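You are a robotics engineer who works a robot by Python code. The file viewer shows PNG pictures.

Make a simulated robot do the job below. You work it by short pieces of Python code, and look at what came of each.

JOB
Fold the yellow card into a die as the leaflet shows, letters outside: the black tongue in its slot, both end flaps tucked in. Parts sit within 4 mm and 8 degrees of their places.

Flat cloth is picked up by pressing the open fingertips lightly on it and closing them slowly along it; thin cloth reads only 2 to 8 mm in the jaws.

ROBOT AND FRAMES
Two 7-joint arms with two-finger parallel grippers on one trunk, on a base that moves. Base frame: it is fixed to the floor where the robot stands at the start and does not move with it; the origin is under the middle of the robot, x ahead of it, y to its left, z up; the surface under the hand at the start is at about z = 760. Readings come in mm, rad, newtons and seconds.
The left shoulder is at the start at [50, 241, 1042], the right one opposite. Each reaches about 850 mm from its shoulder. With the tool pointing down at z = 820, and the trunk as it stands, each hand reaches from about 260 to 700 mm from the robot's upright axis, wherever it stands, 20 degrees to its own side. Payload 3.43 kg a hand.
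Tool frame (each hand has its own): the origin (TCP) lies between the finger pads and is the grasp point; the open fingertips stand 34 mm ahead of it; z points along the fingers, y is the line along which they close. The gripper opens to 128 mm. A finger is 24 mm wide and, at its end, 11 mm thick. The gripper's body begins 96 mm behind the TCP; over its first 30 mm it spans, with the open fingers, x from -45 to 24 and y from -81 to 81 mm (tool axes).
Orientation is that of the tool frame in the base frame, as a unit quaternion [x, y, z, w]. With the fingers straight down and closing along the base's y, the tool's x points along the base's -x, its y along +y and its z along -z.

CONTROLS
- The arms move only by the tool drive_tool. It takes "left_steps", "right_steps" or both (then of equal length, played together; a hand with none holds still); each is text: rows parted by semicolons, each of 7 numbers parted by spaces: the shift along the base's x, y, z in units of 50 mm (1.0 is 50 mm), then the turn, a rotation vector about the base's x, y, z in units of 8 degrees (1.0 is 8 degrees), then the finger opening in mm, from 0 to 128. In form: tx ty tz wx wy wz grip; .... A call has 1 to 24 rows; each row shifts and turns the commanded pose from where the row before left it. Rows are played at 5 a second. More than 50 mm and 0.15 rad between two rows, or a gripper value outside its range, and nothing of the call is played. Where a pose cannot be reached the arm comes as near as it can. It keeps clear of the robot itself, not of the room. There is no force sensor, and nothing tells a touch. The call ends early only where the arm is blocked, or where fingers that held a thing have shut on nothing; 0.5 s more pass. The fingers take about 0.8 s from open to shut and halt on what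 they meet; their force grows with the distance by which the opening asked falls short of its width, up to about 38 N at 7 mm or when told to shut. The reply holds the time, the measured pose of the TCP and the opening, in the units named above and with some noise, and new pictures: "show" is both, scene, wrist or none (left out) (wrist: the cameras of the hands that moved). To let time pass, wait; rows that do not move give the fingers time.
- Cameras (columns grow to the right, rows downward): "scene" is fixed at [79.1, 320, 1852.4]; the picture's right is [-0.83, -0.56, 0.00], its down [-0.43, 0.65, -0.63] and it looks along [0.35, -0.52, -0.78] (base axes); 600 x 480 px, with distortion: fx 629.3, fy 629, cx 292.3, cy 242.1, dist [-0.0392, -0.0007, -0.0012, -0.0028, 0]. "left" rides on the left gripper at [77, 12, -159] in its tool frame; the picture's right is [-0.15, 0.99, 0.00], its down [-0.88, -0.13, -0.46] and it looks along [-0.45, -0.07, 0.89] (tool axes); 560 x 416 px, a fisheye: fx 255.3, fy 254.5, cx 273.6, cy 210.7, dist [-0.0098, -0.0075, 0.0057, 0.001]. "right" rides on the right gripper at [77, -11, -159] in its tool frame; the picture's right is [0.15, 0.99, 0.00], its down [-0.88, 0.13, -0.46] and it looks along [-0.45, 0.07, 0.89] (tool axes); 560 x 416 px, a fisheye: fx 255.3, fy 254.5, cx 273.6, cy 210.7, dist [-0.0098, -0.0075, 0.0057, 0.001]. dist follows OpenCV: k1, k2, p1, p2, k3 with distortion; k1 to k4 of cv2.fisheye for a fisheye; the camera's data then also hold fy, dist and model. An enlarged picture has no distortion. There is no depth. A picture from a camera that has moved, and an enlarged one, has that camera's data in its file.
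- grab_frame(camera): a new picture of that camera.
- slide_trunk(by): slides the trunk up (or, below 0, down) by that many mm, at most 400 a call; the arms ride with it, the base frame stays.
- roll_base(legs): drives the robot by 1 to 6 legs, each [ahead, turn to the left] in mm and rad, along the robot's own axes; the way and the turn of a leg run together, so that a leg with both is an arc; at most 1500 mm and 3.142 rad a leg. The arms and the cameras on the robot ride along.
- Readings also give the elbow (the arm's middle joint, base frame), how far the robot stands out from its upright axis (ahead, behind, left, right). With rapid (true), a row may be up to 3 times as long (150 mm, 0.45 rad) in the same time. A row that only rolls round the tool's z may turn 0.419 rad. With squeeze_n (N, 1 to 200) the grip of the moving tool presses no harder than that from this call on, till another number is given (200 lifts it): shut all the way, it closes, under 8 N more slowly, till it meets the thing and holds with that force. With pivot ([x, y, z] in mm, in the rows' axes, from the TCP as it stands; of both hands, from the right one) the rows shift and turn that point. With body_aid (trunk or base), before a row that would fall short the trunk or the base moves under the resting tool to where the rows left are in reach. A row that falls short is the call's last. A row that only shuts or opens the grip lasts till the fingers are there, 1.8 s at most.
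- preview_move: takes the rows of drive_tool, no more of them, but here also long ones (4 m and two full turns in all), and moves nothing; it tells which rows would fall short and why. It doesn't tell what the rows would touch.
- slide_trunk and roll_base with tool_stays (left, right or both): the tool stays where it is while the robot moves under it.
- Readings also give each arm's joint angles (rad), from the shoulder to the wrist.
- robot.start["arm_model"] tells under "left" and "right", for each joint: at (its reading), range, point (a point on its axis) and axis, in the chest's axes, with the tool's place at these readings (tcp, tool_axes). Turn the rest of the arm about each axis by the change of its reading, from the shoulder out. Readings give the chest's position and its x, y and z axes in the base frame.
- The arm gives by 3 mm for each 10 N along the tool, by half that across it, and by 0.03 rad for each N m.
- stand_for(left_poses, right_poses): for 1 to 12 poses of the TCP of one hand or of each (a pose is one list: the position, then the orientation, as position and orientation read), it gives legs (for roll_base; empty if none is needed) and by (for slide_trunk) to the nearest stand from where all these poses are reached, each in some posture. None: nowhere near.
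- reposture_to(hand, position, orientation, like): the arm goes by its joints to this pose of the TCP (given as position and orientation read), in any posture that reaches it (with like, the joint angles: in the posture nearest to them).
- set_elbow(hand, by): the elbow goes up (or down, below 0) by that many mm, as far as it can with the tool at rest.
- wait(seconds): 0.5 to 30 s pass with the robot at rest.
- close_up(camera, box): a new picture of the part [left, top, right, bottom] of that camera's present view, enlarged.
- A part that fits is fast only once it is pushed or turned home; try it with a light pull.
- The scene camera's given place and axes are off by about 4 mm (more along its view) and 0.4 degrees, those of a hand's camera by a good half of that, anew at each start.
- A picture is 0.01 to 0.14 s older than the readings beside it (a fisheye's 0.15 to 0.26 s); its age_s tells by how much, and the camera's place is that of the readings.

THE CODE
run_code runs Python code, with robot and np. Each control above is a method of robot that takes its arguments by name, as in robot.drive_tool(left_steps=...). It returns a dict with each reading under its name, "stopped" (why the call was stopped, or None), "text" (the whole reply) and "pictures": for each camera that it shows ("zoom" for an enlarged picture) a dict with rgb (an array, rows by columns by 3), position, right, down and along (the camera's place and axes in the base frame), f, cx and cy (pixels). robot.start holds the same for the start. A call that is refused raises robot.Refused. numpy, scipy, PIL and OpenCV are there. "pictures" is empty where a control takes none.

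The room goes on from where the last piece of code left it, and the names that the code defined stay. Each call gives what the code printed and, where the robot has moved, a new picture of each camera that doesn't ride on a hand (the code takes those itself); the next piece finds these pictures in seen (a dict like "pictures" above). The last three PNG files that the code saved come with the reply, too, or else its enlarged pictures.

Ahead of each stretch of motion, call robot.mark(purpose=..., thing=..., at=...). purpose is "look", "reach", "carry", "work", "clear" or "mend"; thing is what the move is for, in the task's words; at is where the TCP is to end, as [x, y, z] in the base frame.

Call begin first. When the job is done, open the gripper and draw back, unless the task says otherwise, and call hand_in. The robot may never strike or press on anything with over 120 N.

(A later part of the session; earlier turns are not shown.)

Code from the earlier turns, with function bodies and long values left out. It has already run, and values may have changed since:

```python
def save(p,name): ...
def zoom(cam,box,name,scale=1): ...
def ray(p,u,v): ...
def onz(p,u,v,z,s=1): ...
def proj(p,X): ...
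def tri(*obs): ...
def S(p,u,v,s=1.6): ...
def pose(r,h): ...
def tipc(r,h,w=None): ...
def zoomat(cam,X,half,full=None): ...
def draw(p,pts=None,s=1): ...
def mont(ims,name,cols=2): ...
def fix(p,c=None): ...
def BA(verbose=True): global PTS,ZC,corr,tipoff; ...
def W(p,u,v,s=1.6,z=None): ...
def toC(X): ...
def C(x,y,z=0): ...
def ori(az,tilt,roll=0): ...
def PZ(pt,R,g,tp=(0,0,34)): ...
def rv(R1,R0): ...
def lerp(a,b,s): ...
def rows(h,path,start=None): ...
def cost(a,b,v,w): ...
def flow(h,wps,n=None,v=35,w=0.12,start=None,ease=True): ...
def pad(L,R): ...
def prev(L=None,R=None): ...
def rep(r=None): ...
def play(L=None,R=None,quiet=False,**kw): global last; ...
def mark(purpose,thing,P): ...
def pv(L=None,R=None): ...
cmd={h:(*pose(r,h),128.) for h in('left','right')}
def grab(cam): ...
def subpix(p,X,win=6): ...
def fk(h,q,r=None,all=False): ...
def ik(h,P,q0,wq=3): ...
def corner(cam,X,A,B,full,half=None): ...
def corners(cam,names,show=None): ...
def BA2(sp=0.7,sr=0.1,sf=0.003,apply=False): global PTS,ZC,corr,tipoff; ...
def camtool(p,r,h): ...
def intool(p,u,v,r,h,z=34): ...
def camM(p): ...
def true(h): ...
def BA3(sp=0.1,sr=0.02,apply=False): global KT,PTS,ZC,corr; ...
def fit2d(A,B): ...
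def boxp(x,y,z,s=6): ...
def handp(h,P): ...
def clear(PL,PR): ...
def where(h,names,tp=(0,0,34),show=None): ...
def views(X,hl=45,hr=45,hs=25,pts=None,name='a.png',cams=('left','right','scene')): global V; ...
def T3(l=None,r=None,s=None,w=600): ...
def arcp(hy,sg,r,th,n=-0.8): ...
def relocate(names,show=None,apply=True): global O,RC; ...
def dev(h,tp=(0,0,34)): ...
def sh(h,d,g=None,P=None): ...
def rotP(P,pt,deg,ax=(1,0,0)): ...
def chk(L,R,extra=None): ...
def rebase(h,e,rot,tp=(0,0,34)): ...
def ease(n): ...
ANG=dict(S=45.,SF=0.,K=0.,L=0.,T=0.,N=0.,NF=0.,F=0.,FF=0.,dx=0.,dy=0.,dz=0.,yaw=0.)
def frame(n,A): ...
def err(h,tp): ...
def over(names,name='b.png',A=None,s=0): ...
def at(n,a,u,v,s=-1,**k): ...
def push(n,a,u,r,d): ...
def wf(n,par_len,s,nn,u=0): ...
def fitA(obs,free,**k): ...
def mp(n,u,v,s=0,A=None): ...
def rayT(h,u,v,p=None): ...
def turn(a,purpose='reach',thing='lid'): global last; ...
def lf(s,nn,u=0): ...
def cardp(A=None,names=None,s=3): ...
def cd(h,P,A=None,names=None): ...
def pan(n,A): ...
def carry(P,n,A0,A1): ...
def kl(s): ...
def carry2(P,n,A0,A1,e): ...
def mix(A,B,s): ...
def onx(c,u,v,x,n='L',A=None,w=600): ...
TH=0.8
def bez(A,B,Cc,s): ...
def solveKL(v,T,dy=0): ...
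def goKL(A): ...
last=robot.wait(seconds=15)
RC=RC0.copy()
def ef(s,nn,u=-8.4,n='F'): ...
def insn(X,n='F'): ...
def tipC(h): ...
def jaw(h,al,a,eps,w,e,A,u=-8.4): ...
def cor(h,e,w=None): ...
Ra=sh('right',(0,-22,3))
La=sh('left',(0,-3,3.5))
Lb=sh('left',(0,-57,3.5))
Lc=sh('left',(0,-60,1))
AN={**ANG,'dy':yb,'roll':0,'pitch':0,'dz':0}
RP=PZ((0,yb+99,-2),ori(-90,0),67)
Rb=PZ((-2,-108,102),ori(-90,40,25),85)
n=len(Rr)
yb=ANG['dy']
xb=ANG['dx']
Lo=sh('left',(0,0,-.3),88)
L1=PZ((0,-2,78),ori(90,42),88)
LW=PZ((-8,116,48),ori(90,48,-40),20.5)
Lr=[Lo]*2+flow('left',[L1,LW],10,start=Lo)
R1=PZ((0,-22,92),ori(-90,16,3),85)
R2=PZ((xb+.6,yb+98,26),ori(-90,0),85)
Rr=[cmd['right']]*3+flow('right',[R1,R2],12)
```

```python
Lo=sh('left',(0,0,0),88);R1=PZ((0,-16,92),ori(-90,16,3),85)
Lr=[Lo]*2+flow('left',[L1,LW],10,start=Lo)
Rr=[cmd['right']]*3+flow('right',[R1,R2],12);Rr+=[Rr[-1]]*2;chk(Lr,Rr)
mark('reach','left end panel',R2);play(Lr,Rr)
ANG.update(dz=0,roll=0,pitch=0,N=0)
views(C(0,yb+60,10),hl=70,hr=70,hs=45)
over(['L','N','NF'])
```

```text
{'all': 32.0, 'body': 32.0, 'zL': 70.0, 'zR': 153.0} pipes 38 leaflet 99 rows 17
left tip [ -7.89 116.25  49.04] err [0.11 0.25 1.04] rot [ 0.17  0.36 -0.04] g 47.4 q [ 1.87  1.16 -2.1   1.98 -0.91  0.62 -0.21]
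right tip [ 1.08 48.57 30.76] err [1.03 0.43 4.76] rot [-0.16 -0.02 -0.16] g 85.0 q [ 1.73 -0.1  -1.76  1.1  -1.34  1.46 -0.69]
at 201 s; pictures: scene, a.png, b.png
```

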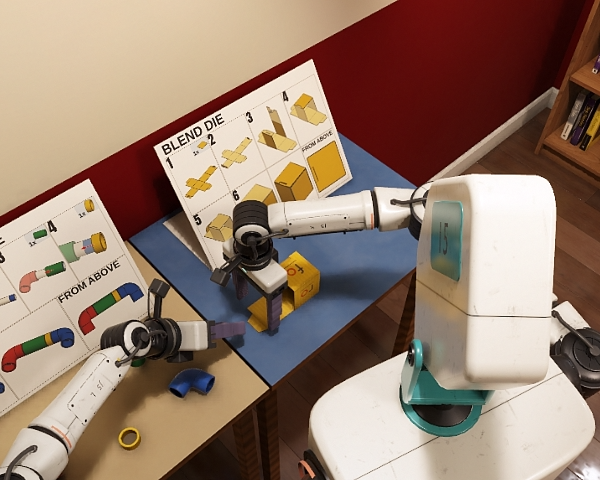

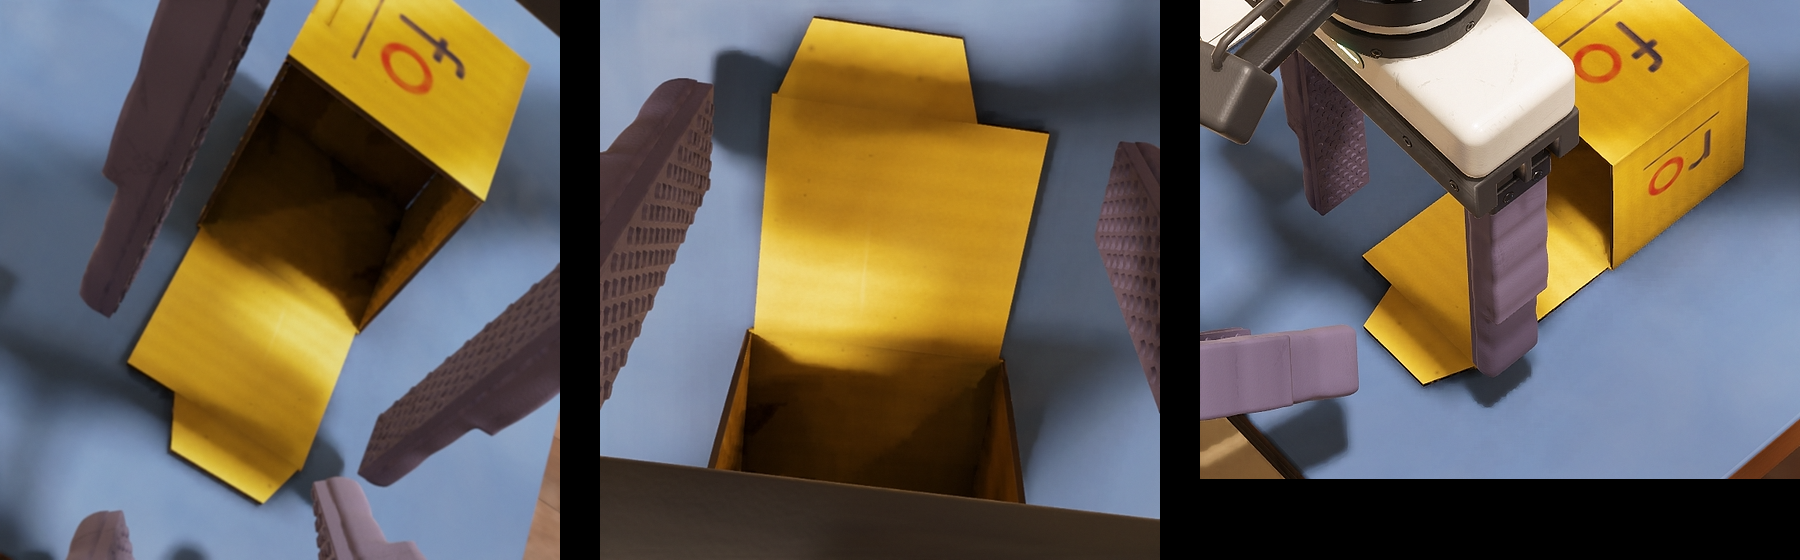

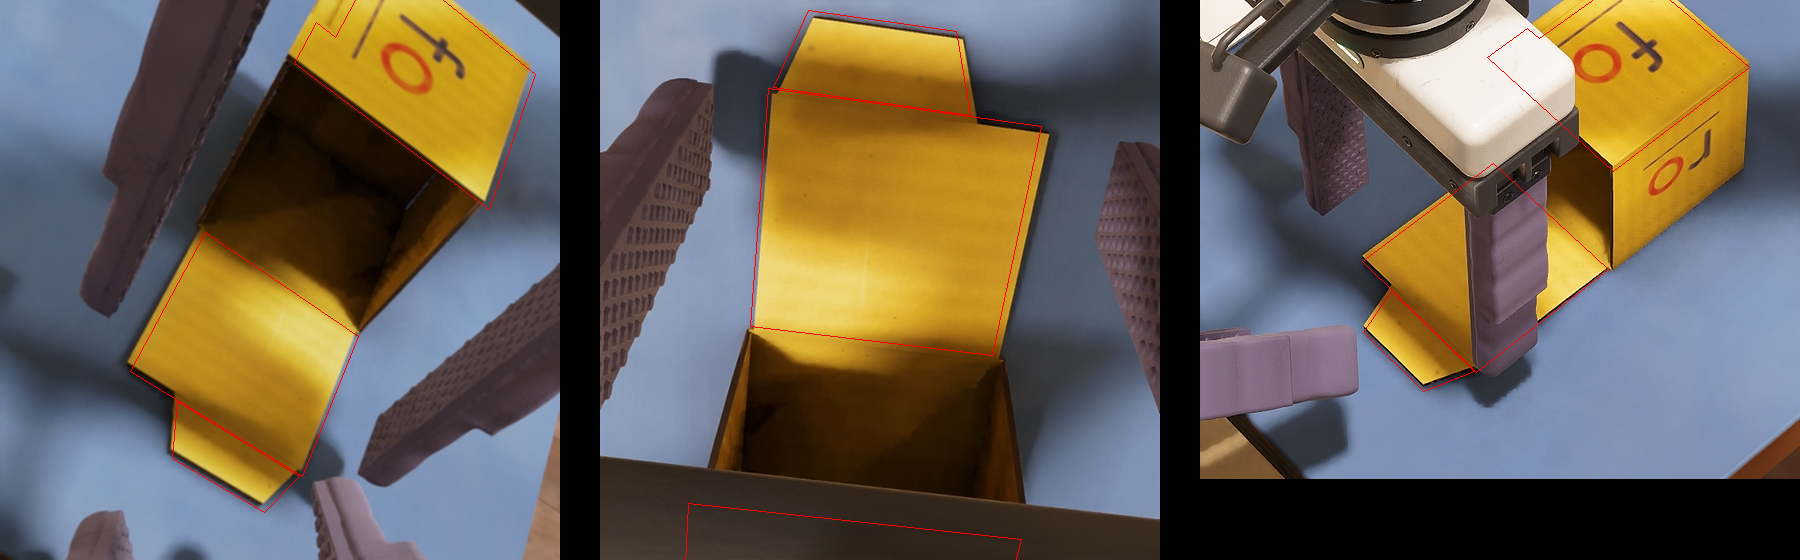

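```python
print(last['text']);print([round(p[2],1) for p in Lr])
r=robot.grab_frame(camera='left');print(r['text'])
fitA([((128,361),('N',33.5,67.7,1)),((170,450),('NF',9,19.8,1)),((261,502),('NF',-25.8,19.8,1)),((288,54),('L',-35,70.3,-1)),((486,202),('L',-35,-.8,-1)),((530,66),('L',35,-.8,-1)),
((1049,134),('N',33.5,67.7,1)),((772,94),('N',-33.5,67.7,1)),((814,19),('NF',-25.8,19.8,1)),((963,40),('NF',9,19.8,1)),
((1363,255),('N',33.5,67.7,1)),((1364,323),('NF',9,19.8,1)),((1423,384),('NF',-25.8,19.8,1)),((1615,166),('L',-35,-.8,-1)),((1749,63),('L',35,-.8,-1))],['N','dx','dy','dz','yaw'],pri={'dz':.5,'N':2})
e=err('right',(0,0,34));eL=err('left',(0,0,34))
t,Rt=true('right');print(np.degrees(rv(Rt,cmd['right'][1]))@RC)
```

```text
t: 199.6
left_position: [519.1, -117.8, 830.7]
left_orientation: [0.776, -0.482, 0.123, 0.386]
left_gripper_width: 47.4
left_joint angles: [1.869, 1.161, -2.105, 1.979, -0.908, 0.621, -0.206]
left_elbow: [467.8, 323.9, 1075.5]
right_position: [505.5, -210.0, 823.6]
right_orientation: [0.788, 0.616, -0.001, 0.001]
right_gripper_width: 85.0
right_joint angles: [1.728, -0.096, -1.761, 1.105, -1.339, 1.463, -0.686]
right_elbow: [255.2, -368.8, 1087.9]
left joints allow a turn about the tool's z of: [2.967, -3.491]
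right joints allow a turn about the tool's z of: [3.84, -2.269]
trunk travel left (down, up): [-214.0, 187.0]
robot x, y, heading: [47.3, -24.9, -0.528]
stands out: [557.0, 280.0, 588.0, 296.0]
chest position: [47.6, -27.7, 1041.9]
chest axes: [[0.8621, -0.5067, 0.0], [0.5067, 0.8621, 0.0], [0.0, 0.0, 1.0]]
[88.0, 88.0, np.float64(88.0), np.float64(88.0), np.float64(84.7), np.float64(74.9), np.float64(64.5), np.float64(54.0), np.float64(44.2), np.float64(35.4), np.float64(27.6), np.float64(20.5)]
taken
{'N': '1.0+-0.3', 'dx': '1.5+-0.4', 'dy': '-51.3+-0.4', 'dz': '-0.1+-0.4', 'yaw': '-89.7+-0.1'} res [0.52 0.59 0.38 0.03 0.17 0.51 0.21 0.68 0.25 0.22 0.32 0.66 0.34 0.17 0.58]
{'left': array([-1.55,  0.91, -0.77]), 'right': array([-0.1 , -0.83, -0.91]), 'scene': array([ 0.07, -0.  ,  0.11])}
right pt [ 1.24 49.11 29.26] minus cmd [1.19 0.96 3.26]
left pt [ -7.93 115.85  48.54] minus cmd [ 0.07 -0.15  0.54]
[ 0.05 -0.23  0.04]
at 201 s; pictures: none, as the robot has not moved
```

```python
X=mp('N',0,64,0);RP=PZ((X[0]-1.2,X[1]-1,-4.2),ori(-90,0),76)
Rr=flow('right',[RP],5);Rr+=[RP]
mark('reach','left end panel',RP);play(None,Rr)
play(None,[sh('right',(0,0,0),0)],squeeze_n=20)
views(C(*mp('N',0,60,0)),hl=60,hr=55,hs=35)
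```

```text
left tip [ -7.89 116.3   49.06] err [0.11 0.3  1.06] rot [0.1  0.16 0.05] g 21.8 q [ 1.87  1.16 -2.1   1.98 -0.91  0.62 -0.21]
right tip [ 0.76 47.04  1.86] err [0.99 0.4  6.06] rot [ 0.16  0.02 -0.09] g 75.1 q [ 1.68 -0.09 -1.79  1.11 -1.37  1.42 -0.68]
left tip [ -7.97 116.18  49.16] err [0.03 0.18 1.16] rot [0.1  0.16 0.05] g 21.8 q [ 1.87  1.16 -2.1   1.98 -0.91  0.62 -0.21]
right tip [ 0.7  46.83  1.86] err [0.92 0.18 6.06] rot [ 0.    0.   -0.09] g 66.1 q [ 1.68 -0.09 -1.79  1.11 -1.37  1.42 -0.68]
at 204 s; pictures: scene, a.png
```

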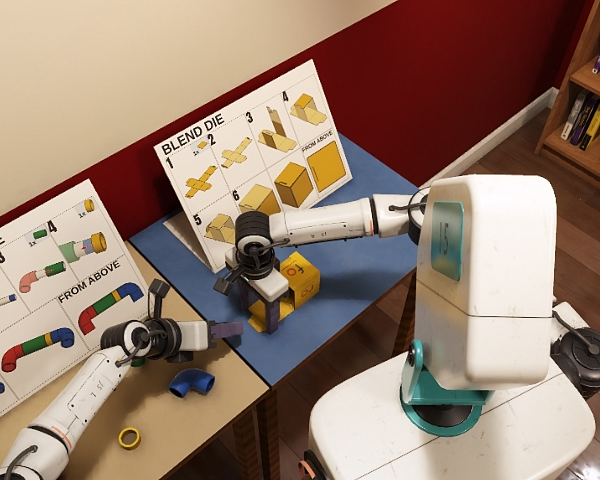

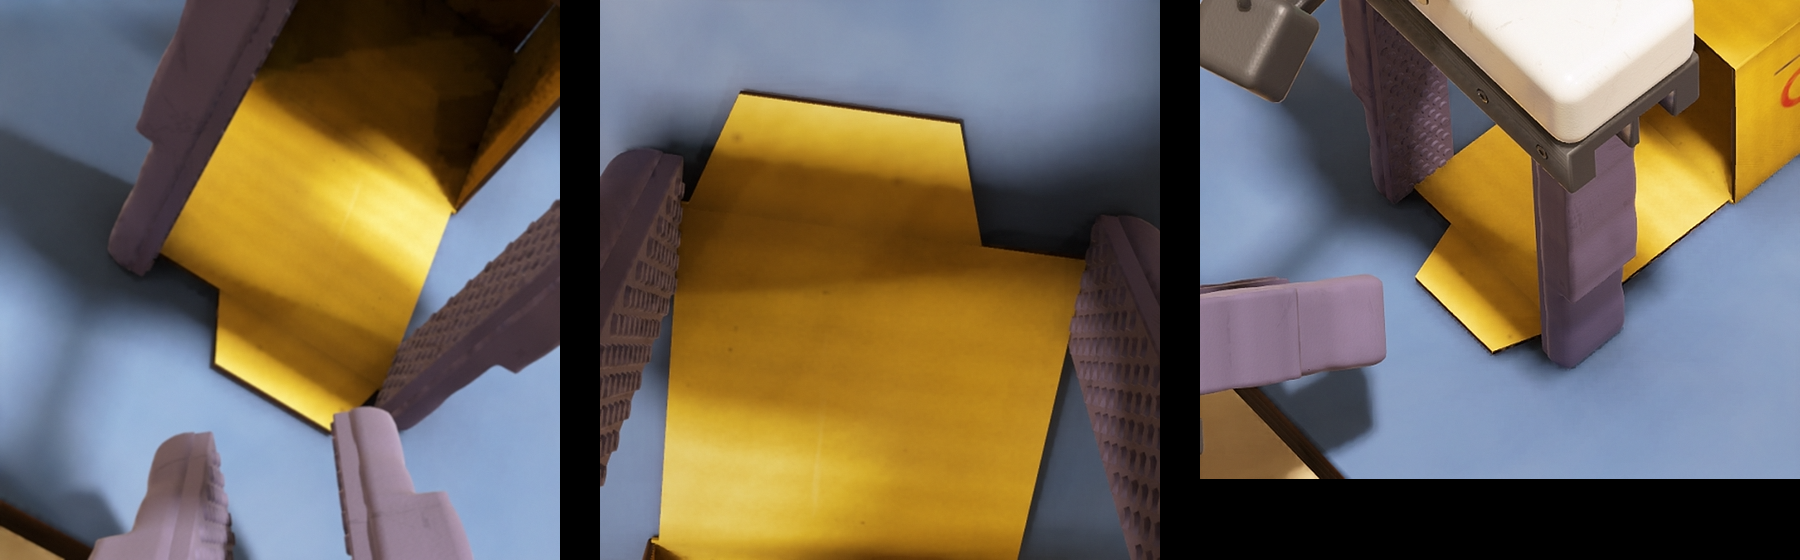

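```python
Hn=mp('N',0,0,0)-np.array([1.2,1,4.2]);P0=cmd['right']
Rr=[sh(None,(0,0,2.5*min(1,s*4)),None,rotP(P0,Hn,38*s)) for s in ease(9)]
AN={**ANG,'N':37.5}
LF=lambda s,nn,A,e=(0,0,0),tl=50:PZ(mp('N',-7.8,68+s,nn/TH,A)-np.array(e),ori(90,tl,-90),20.5)
LA=LF(27,-24,AN,(0,0,.5))
Lr=[cmd['left']]*2+flow('left',[LA],9)
print(pv(Lr,Rr));chk(Lr,Rr)
print([cd('left',p,{**ANG,'N':38*s}) for p,s in zip(Lr,list(ease(9))+[1,1])],cd('right',Rr[-1],None,['L','S','K']))
```

```text
every row is in reach
{'all': 20.0, 'body': 37.0, 'zL': 57.0, 'zR': 113.0} pipes 23 leaflet 92 rows 11
[61.4, 58.1, 51.1, 43.7, 36.2, 29.1, 22.9, 17.8, 14.4, 10.5, 7.1] 7.2
at 204 s; pictures: scene
```

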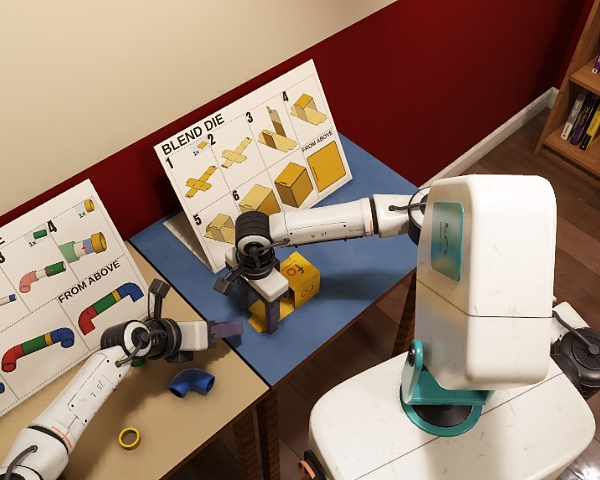

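```python
Lr+=[Lr[-1]]*2
mark('work','left end panel',Rr[-1]);play(Lr,Rr)
ANG['N']=37.5
views(C(*mp('N',0,55,0)),hl=70,hr=60,hs=40)
over(['L','N','NF'])
```

```text
left tip [-6.92 72.83 41.82] err [ 0.04 -0.75  2.45] rot [ 0.19 -0.11 -0.07] g 21.8 q [ 1.92  1.   -2.24  1.96 -0.78  0.45  0.6 ]
right tip [-0.57 35.24 40.9 ] err [-0.35  1.5   2.97] rot [-0.2   0.19 -0.03] g 66.1 q [ 1.46  0.35 -1.5   1.3  -1.12  1.2  -1.02]
at 207 s; pictures: scene, a.png, b.png
```

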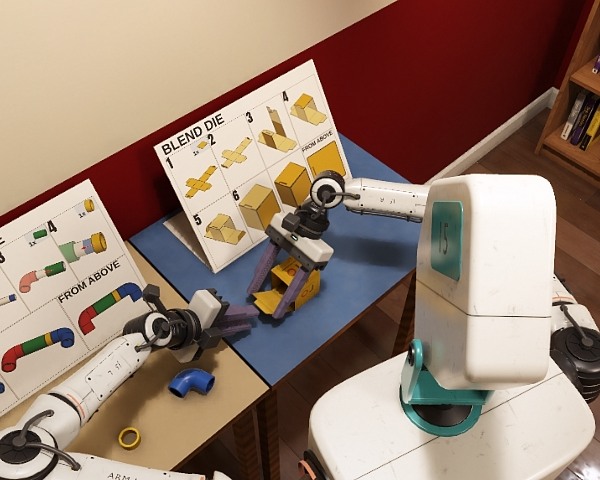

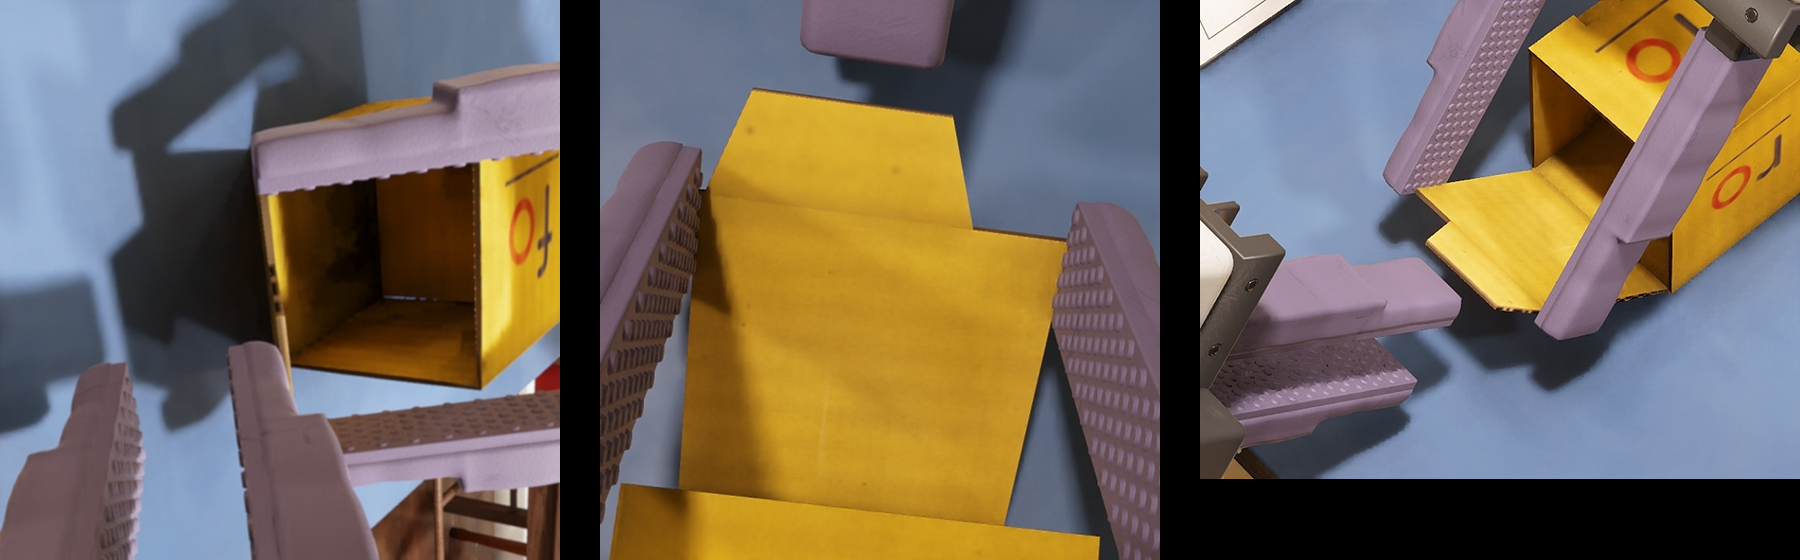

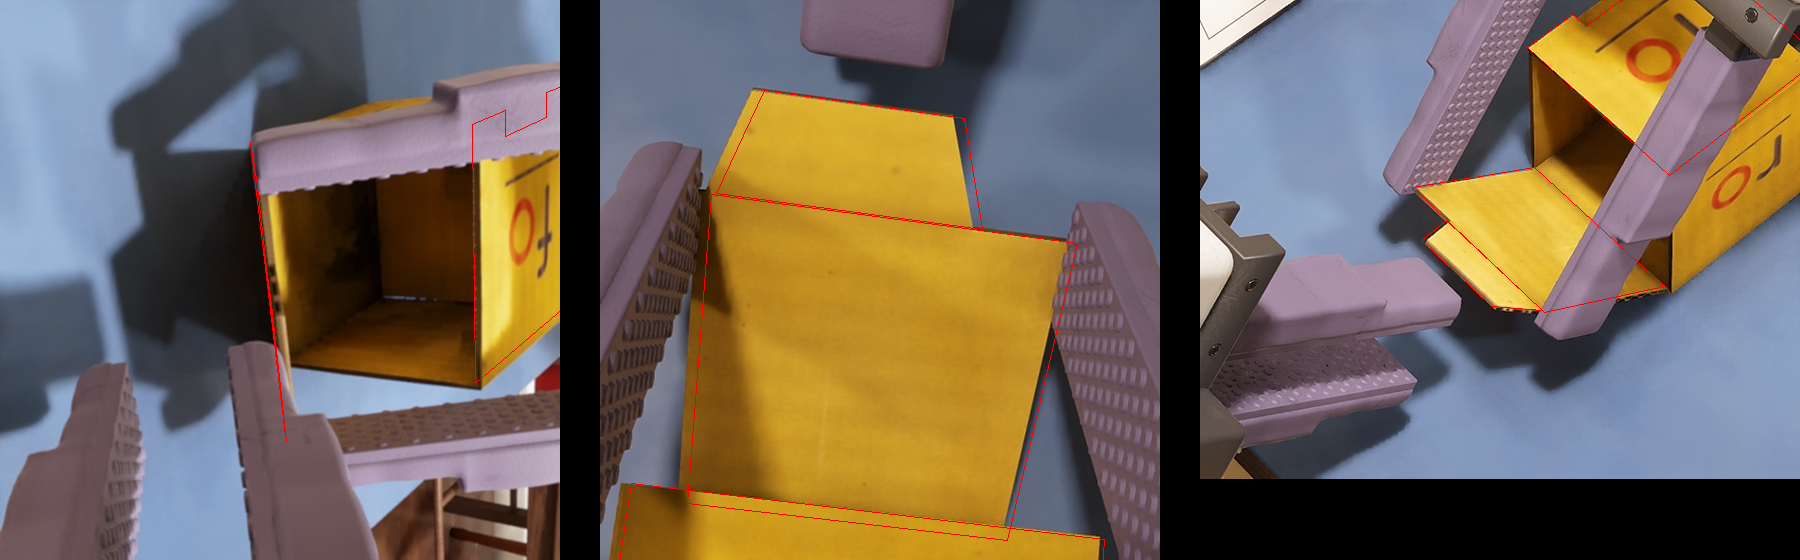

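```python
fitA([((483,389),('L',-35,-.8,-1)),((279,314),('NF',9,19.8,0)),((272,265),('NF',15.8,0,0)),
((1066,241),('N',33.5,67.7,1)),((751,91),('NF',-25.8,19.8,1)),((953,118),('NF',9,19.8,1)),((972,229),('NF',15.8,0,1)),((621,484),('L',-35,-.8,-1)),((1100,537),('L',-35,70.3,-1)),
((1417,188),('N',33.5,67.7,1)),((1428,239),('NF',9,19.8,1)),((1496,303),('NF',-25.8,19.8,1)),((1529,47),('L',-35,70.3,-1)),((1672,293),('K',-35,0,-1))],['N','dx','dy','dz','yaw','roll'],pri={'dz':1,'roll':2})
e=err('right',(0,0,34));eL=err('left',(0,0,34))
cor('left',eL,21.8)
```

```text
{'N': '37.6+-0.2', 'dx': '0.8+-0.5', 'dy': '-50.9+-0.5', 'dz': '-0.1+-0.7', 'yaw': '-89.0+-0.1', 'roll': '0.7+-0.2'} res [0.41 0.24 0.41 0.35 0.29 0.06 0.24 0.43 0.47 0.35 0.22 0.89 0.19 0.64]
{'left': array([-1.01,  1.31, -1.1 ]), 'right': array([-0.14, -1.29,  0.84]), 'scene': array([ 0.05, -0.  ,  0.01])}
right pt [-0.95 34.59 40.  ] minus cmd [-0.72  0.85  2.07]
left pt [-7.65 73.74 41.63] minus cmd [-0.69  0.15  2.26]
[-7.65 66.73 49.98] [ 27.06 -13.25  -6.34]
[-7.65 80.75 33.28] [ 27.71 -35.04  -6.1 ]
at 207 s; pictures: none, as the robot has not moved
```

```python
eL=np.array([-.6,.2,2.0]);A2=dict(ANG)
LF=lambda s,nn,A,e=(0,0,0),tl=50,w=20.5:PZ(mp('N',-7.3,68+s,nn/TH,A)-np.array(e),ori(90,tl,-90),w)
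path=[(20,-25),(15,-24),(14,-18),(12,-13),(9,-8.5),(6,-4.5),(4,0.3),(2,3.3),(-0.8,4.2),(-3.8,4.2)]
Lr=[LF(s,nn,A2,eL) for s,nn in path];Lr+=[Lr[-1]]*2;chk(Lr,[sh('right',(0,0,0),66)])
mark('work','left end flap',Lr[-1]);play(Lr,None)
ANG['NF']=105
views(C(*mp('N',0,55,0)),hl=70,hr=60,hs=40)
over(['L','N','NF'])
```

```text
{'all': 14.0, 'body': 94.0, 'zL': 52.0, 'zR': 113.0} pipes 19 leaflet 91 rows 12
left tip [-6.69 31.7  44.32] err [0.69 0.21 1.76] rot [ 0.19 -0.11 -0.07] g 21.8 q [ 1.92  0.86 -2.23  1.92 -0.78  0.37  0.69]
right tip [-0.68 34.97 40.66] err [-0.45  1.23  2.73] rot [-0.31  0.23  0.07] g 66.1 q [ 1.46  0.35 -1.5   1.3  -1.13  1.2  -1.02]
at 210 s; pictures: scene, a.png, b.png
```

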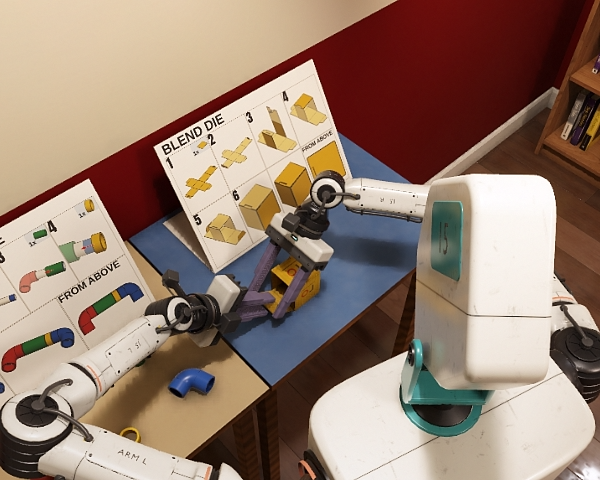

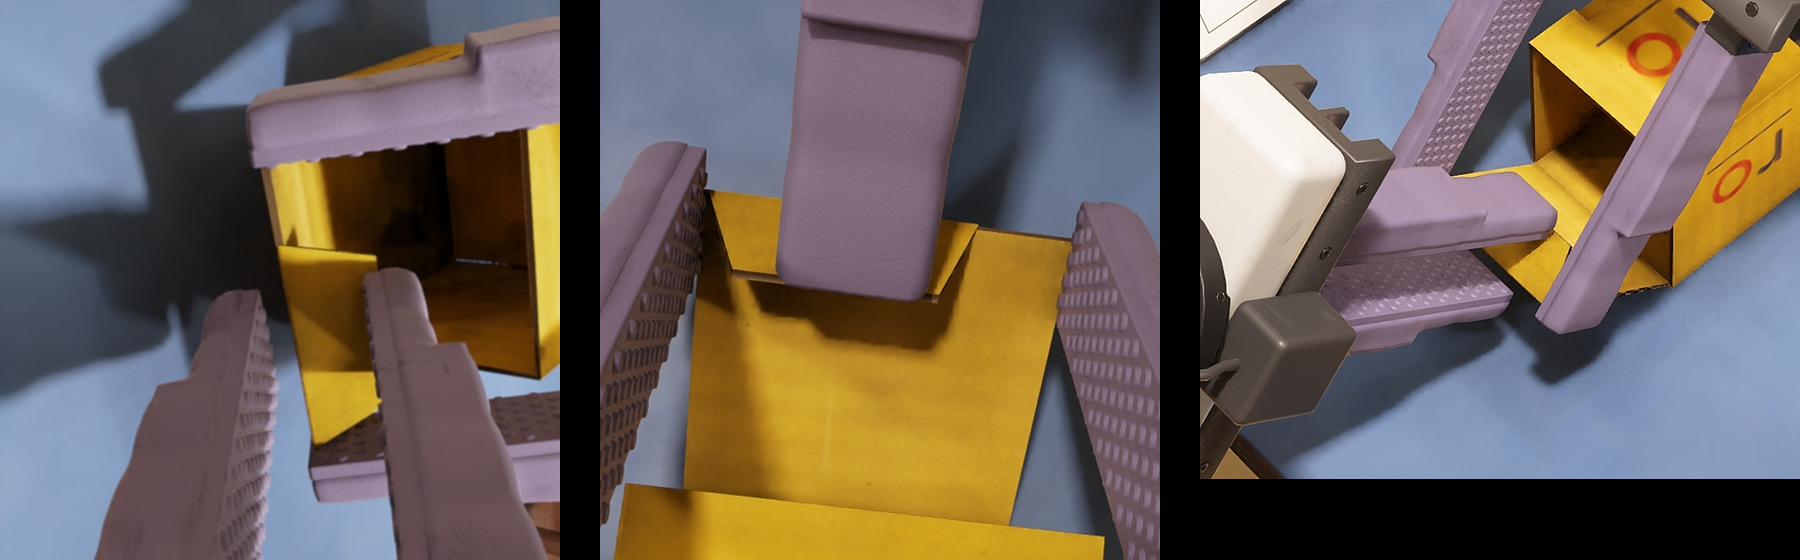

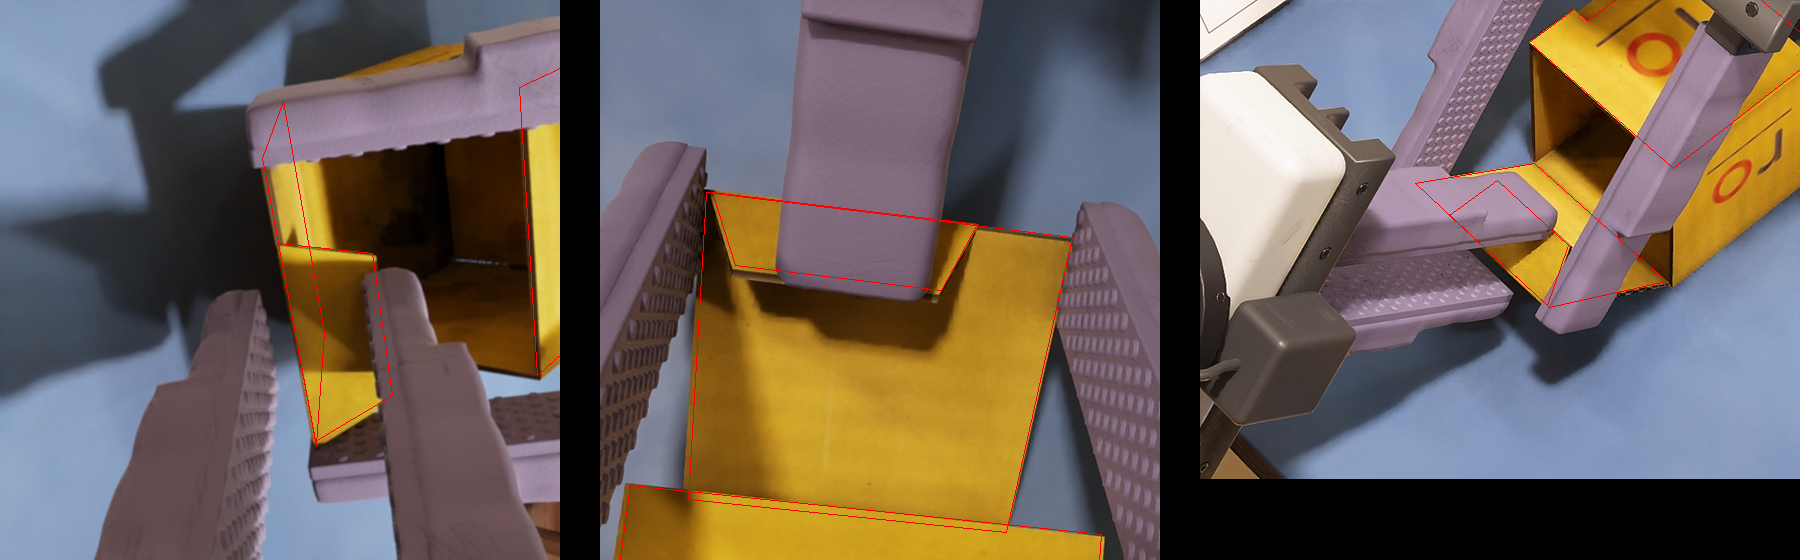

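```python
L1=LF(-8,11,A2,eL,50,26)
Lr1=flow('left',[L1],3);Lr1=[(p[0],p[1],26.) for p in Lr1]
A3={**ANG,'roll':0,'dz':0}
L2=jaw('left',16.5,10,42,26,eL,A3,-7.3)
Ro=sh('right',(0,0,0),86)
RG=PZ(mp('B',0,0,0,A3)+[0.7,3,46.5],ori(-89,38),86)
Lr2=flow('left',[L2],5,start=L1);Rr2=flow('right',[RG],7,start=Ro)
print(pv(Lr1+[L1]+Lr2,[cmd['right']]*3+[Ro]+Rr2));chk(Lr2,Rr2)
print(toC(RG[0]+RG[1]@[0,0,34]),toC(L2[0]+L2[1]@[0,0,34]),min(toC(p)[2] for p in handp('left',L2)[0]))
```

```text
every row is in reach
{'all': 23.0, 'body': 97.0, 'zL': 50.0, 'zR': 114.0} pipes 24 leaflet 90 rows 7
[  1.48 -47.94  47.7 ] [-7.53 30.85 24.57] 6.731241124681674
at 210 s; pictures: scene
```

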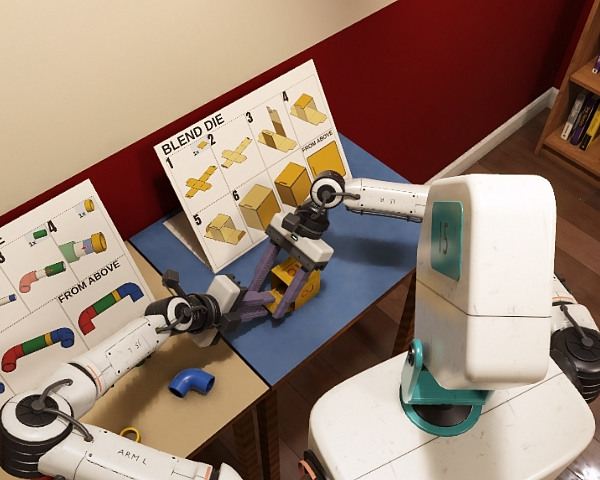

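```python
mark('work','left end panel',L1);play(Lr1,None,quiet=True,squeeze_n=200)
mark('reach','yellow die',RG);play([L1]+Lr2,[Ro]+Rr2+[RG])
ANG.update(A3);ANG['N']=20.5;ANG['NF']=54
views(C(*mp('N',0,30,0)+[0,0,20]),hl=80,hr=80,hs=45)
over(['L','N','NF'])
```

```text
left tip [-5.87 31.33 27.2 ] err [1.66 0.48 2.63] rot [-0.19  0.19 -0.12] g 25.6 q [ 1.9   0.83 -2.25  1.9  -0.79  0.36  0.7 ]
right tip [  1.74 -48.33  48.88] err [ 0.26 -0.39  1.18] rot [ 0.04  0.13 -0.03] g 86.1 q [ 1.46  0.48 -1.45  1.24 -1.07  1.33 -1.19]
at 213 s; pictures: scene, a.png, b.png
```

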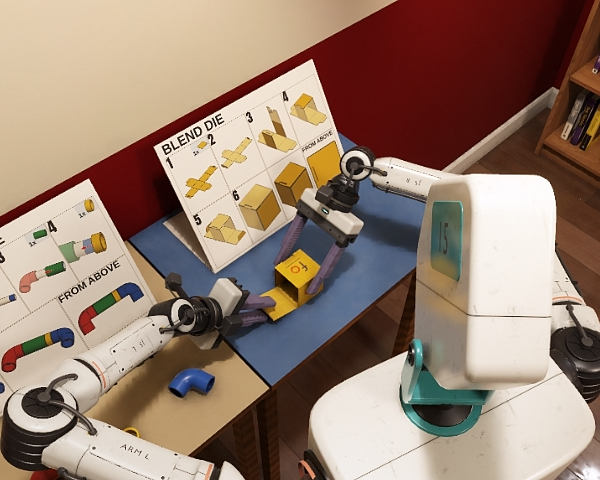

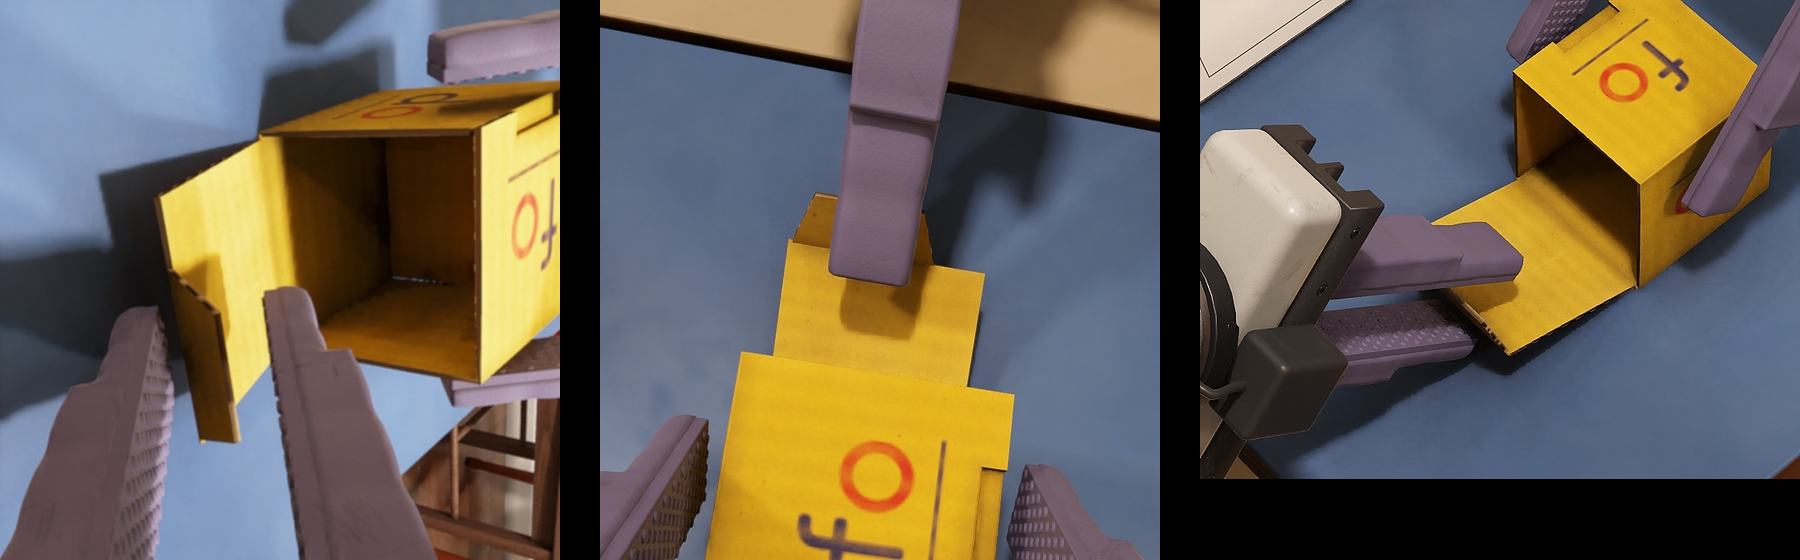

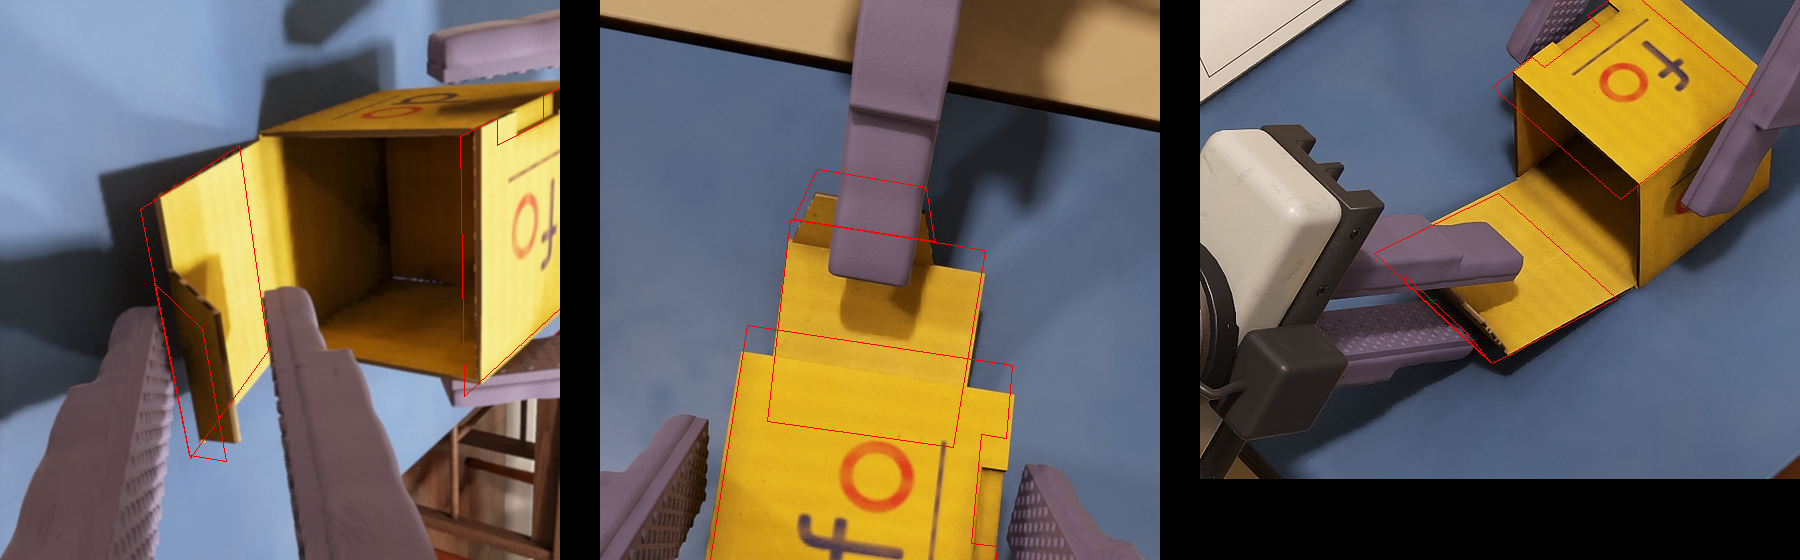

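```python
fitA([((481,383),('L',-35,-.8,-1)),((481,126),('L',-35,70.3,-1)),((160,198),('N',33.5,67.7,1)),((219,314),('NF',9,19.8,1)),((239,443),('NF',-25.8,19.8,1)),((258,133),('S',-35,0,-1)),
((985,274),('N',33.5,67.7,1)),((788,240),('N',-33.5,67.7,1)),((815,194),('NF',-25.8,19.8,0)),((741,351),('L',-35,-.8,-1)),((1014,395),('L',-35,70.3,-1)),
((1513,73),('L',-35,70.3,-1)),((1641,184),('L',-35,-.8,-1)),((1639,288),('K',-35,0,-1)),((1509,355),('N',-33.5,67.7,-1))],['N','NF','dx','dy','dz','yaw','roll'],pri={'dz':1,'roll':3})
e=err('right',(0,0,34));eL=err('left',(0,0,34))
cor('left',eL,25.6)
```

```text
{'N': '17.7+-0.3', 'NF': '54.9+-1.0', 'dx': '0.6+-0.5', 'dy': '-60.4+-0.5', 'dz': '0.0+-0.7', 'yaw': '-89.2+-0.1', 'roll': '0.3+-0.2'} res [0.67 0.56 0.08 0.27 0.35 0.69 0.37 0.53 0.36 0.54 0.16 0.5  0.4  0.29 0.25]
{'left': array([-1.  ,  1.45, -0.37]), 'right': array([-0.67, -1.82, -0.97]), 'scene': array([0.07, 0.01, 0.05])}
right pt [  0.36 -47.65  48.15] minus cmd [-1.12  0.29  0.45]
left pt [-6.64 31.28 26.71] minus cmd [0.89 0.43 2.14]
[-6.64 22.71 36.22] [-11.33  18.22  -6.  ]
[-6.64 39.84 17.2 ] [-0.92 -5.17 -5.74]
at 213 s; pictures: none, as the robot has not moved
```

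```python
A4={**ANG,'roll':0.5,'dz':0.3};eL=np.array([.3,.6,1.6])
La=jaw('left',14.5,8.5,41,26,eL,A4,-8)
Lr=[lerp(cmd['left'],La,.45),La]+[jaw('left',14.5+53.5*s,3.7+4.8*(1-s)**1.2,41-17*s,26,eL,A4,-8) for s in ease(12)];Lr+=[Lr[-1]]*2
Rr=flow('right',[sh('right',(0,0,-1.8),0)],2,start=sh('right',(0,0,0),0))
print(pv(Lr,None));chk(Lr,[sh('right',(0,0,-1.8),71)])
```

```text
every row is in reach
{'all': 40.0, 'body': 115.0, 'zL': 47.0, 'zR': 121.0} pipes 25 leaflet 88 rows 16
at 213 s; pictures: scene
```

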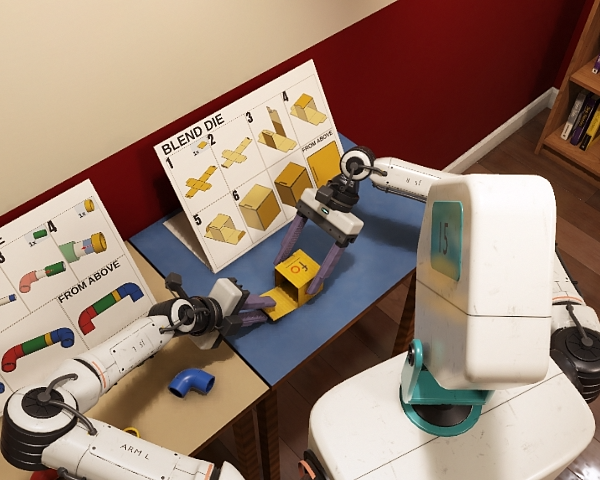

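```python
mark('reach','yellow die',cmd['right']);play(None,[sh('right',(0,0,0),0)],squeeze_n=12)
assert 68<last['right_gripper_width']<74
mark('work','left end panel',Lr[-1]);play(Lr,Rr)
ANG.update(A4);ANG['N']=68
views(C(*ef(-8,12,-8.4,'N')),hl=70,hr=55,hs=28)
over(['L','N','NF'])
```

```text
left tip [-5.94 31.21 27.2 ] err [1.59 0.36 2.63] rot [-0.19  0.19 -0.12] g 25.6 q [ 1.9   0.83 -2.25  1.9  -0.79  0.36  0.7 ]
right tip [  1.72 -48.35  48.87] err [ 0.24 -0.4   1.17] rot [0.02 0.1  0.05] g 70.5 q [ 1.46  0.48 -1.45  1.24 -1.07  1.33 -1.19]
left tip [-8.29 -8.18 73.46] err [ 0.29 -1.02  1.84] rot [ 0.32  0.24 -0.02] g 25.6 q [ 1.54  0.94 -1.86  1.9  -0.61  0.32  0.39]
right tip [  1.36 -46.78  49.58] err [-0.12  1.16  3.68] rot [ 0.04  0.13 -0.03] g 70.5 q [ 1.46  0.47 -1.45  1.23 -1.07  1.33 -1.19]
at 218 s; pictures: scene, a.png, b.png
```

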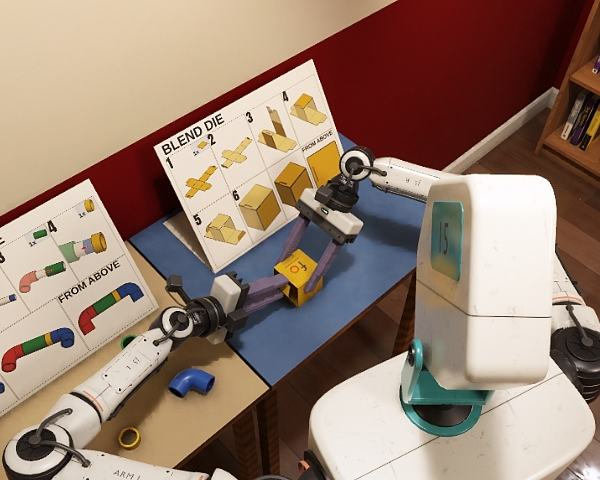

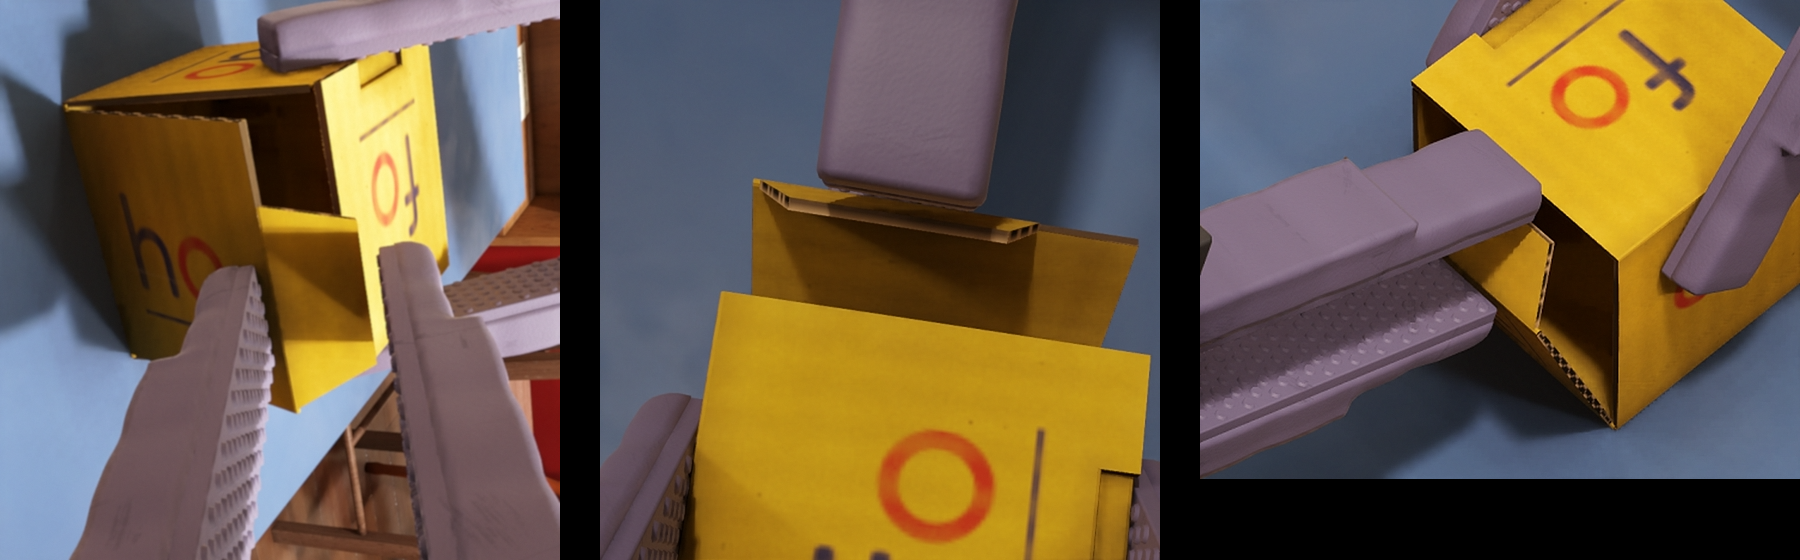

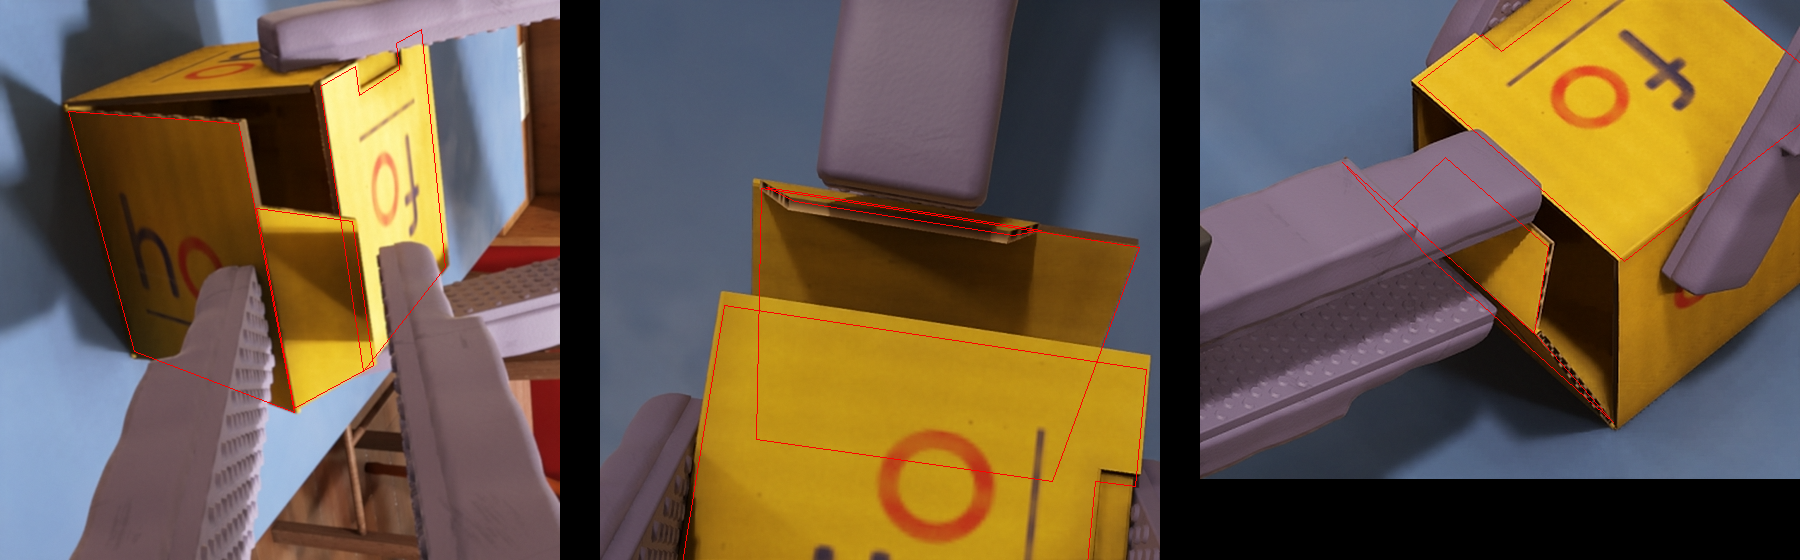

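```python
fitA([((320,78),('L',-35,70.3,-1)),((238,122),('N',33.5,67.7,-1)),((297,412),('N',-33.5,67.7,-1)),((357,219),('NF',9,19.8,-1)),((376,362),('NF',-25.8,19.8,-1)),((65,103),('S',-35,0,-1)),
((1139,240),('N',33.5,67.7,-1)),((753,178),('N',-33.5,67.7,-1)),((788,206),('NF',-25.8,19.8,0)),((1007,238),('NF',9,19.8,0)),((721,291),('L',-35,-.8,-1)),((1150,356),('L',-35,70.3,-1)),
((1412,80),('L',-35,70.3,-1)),((1620,260),('L',-35,-.8,-1)),((1617,429),('K',-35,0,-1)),((1551,243),('NF',-25.8,19.8,0))],['N','NF','dx','dy','dz','yaw','roll','pitch'],pri={'dz':1,'roll':3,'pitch':3})
e=err('right',(0,0,34));eL=err('left',(0,0,34))
cor('left',eL,25.6)
for k in [('L',-35,35,-1),('L',-35,35,1),('N',0,0,0),('N',0,68,0),('NF',-8,19.8,-1)]: print(k,mp(*k))
```

```text
{'N': '69.1+-0.2', 'NF': '58.4+-0.8', 'dx': '0.7+-0.5', 'dy': '-59.2+-0.5', 'dz': '1.3+-0.7', 'yaw': '-88.8+-0.2', 'roll': '0.3+-0.2', 'pitch': '-0.5+-0.2'} res [1.08 0.16 0.1  0.53 0.38 0.47 0.25 0.59 0.43 0.55 0.92 0.45 0.34 0.22 0.24 0.19]
{'left': array([-1.53,  1.08, -0.51]), 'right': array([ 0.42, -1.35, -1.89]), 'scene': array([0.04, 0.01, 0.01])}
right pt [  0.64 -46.11  49.06] minus cmd [-0.84  1.83  3.16]
left pt [-9.31 -6.12 74.36] minus cmd [-0.72  1.05  2.75]
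[ -9.31 -11.32  86.06] [14.58 17.12 -9.73]
[-9.31 -0.91 62.67] [-3.63 -0.87 -9.32]
('L', -35, 35, -1) [  0.06 -24.58  73.41]
('L', -35, 35, 1) [  0.04 -24.58  71.81]
('N', 0, 0, 0) [ -0.01 -24.25   2.67]
('N', 0, 68, 0) [ 0.03 -0.25 66.29]
('NF', -8, 19.8, -1) [ -7.6  -11.89  82.51]
at 218 s; pictures: none, as the robot has not moved
```

```python
A1=dict(ANG);eL=np.array([-.5,.8,2.6])
Lr=[jaw('left',68.8,3.7,24,w,eL,A1,-9) for w in(23,20.5,20.5)];Lr[0]=(Lr[0][0],Lr[0][1],20.5)
Lr+=[jaw('left',68.8-.9*s,3.7+13.8*s,24,20.5,eL,A1,-9) for s in ease(8)];Lr+=[Lr[-1]]*2
mark('work','left end flap',Lr[-1]);play(Lr,None)
ANG['N']=68.6;ANG['NF']=104
views(C(*ef(-8,12,-8.4,'N')),hl=70,hr=55,hs=28)
over(['L','N','NF'])
```

```text
left tip [ -8.29 -11.26  58.05] err [ 0.23 -1.38  1.97] rot [ 0.33  0.18 -0.11] g 20.7 q [ 1.49  0.93 -1.84  1.88 -0.61  0.31  0.35]
right tip [  1.56 -46.76  49.58] err [0.08 1.18 3.68] rot [ 0.03  0.   -0.15] g 70.5 q [ 1.46  0.47 -1.45  1.23 -1.08  1.33 -1.19]
at 221 s; pictures: scene, a.png, b.png
```

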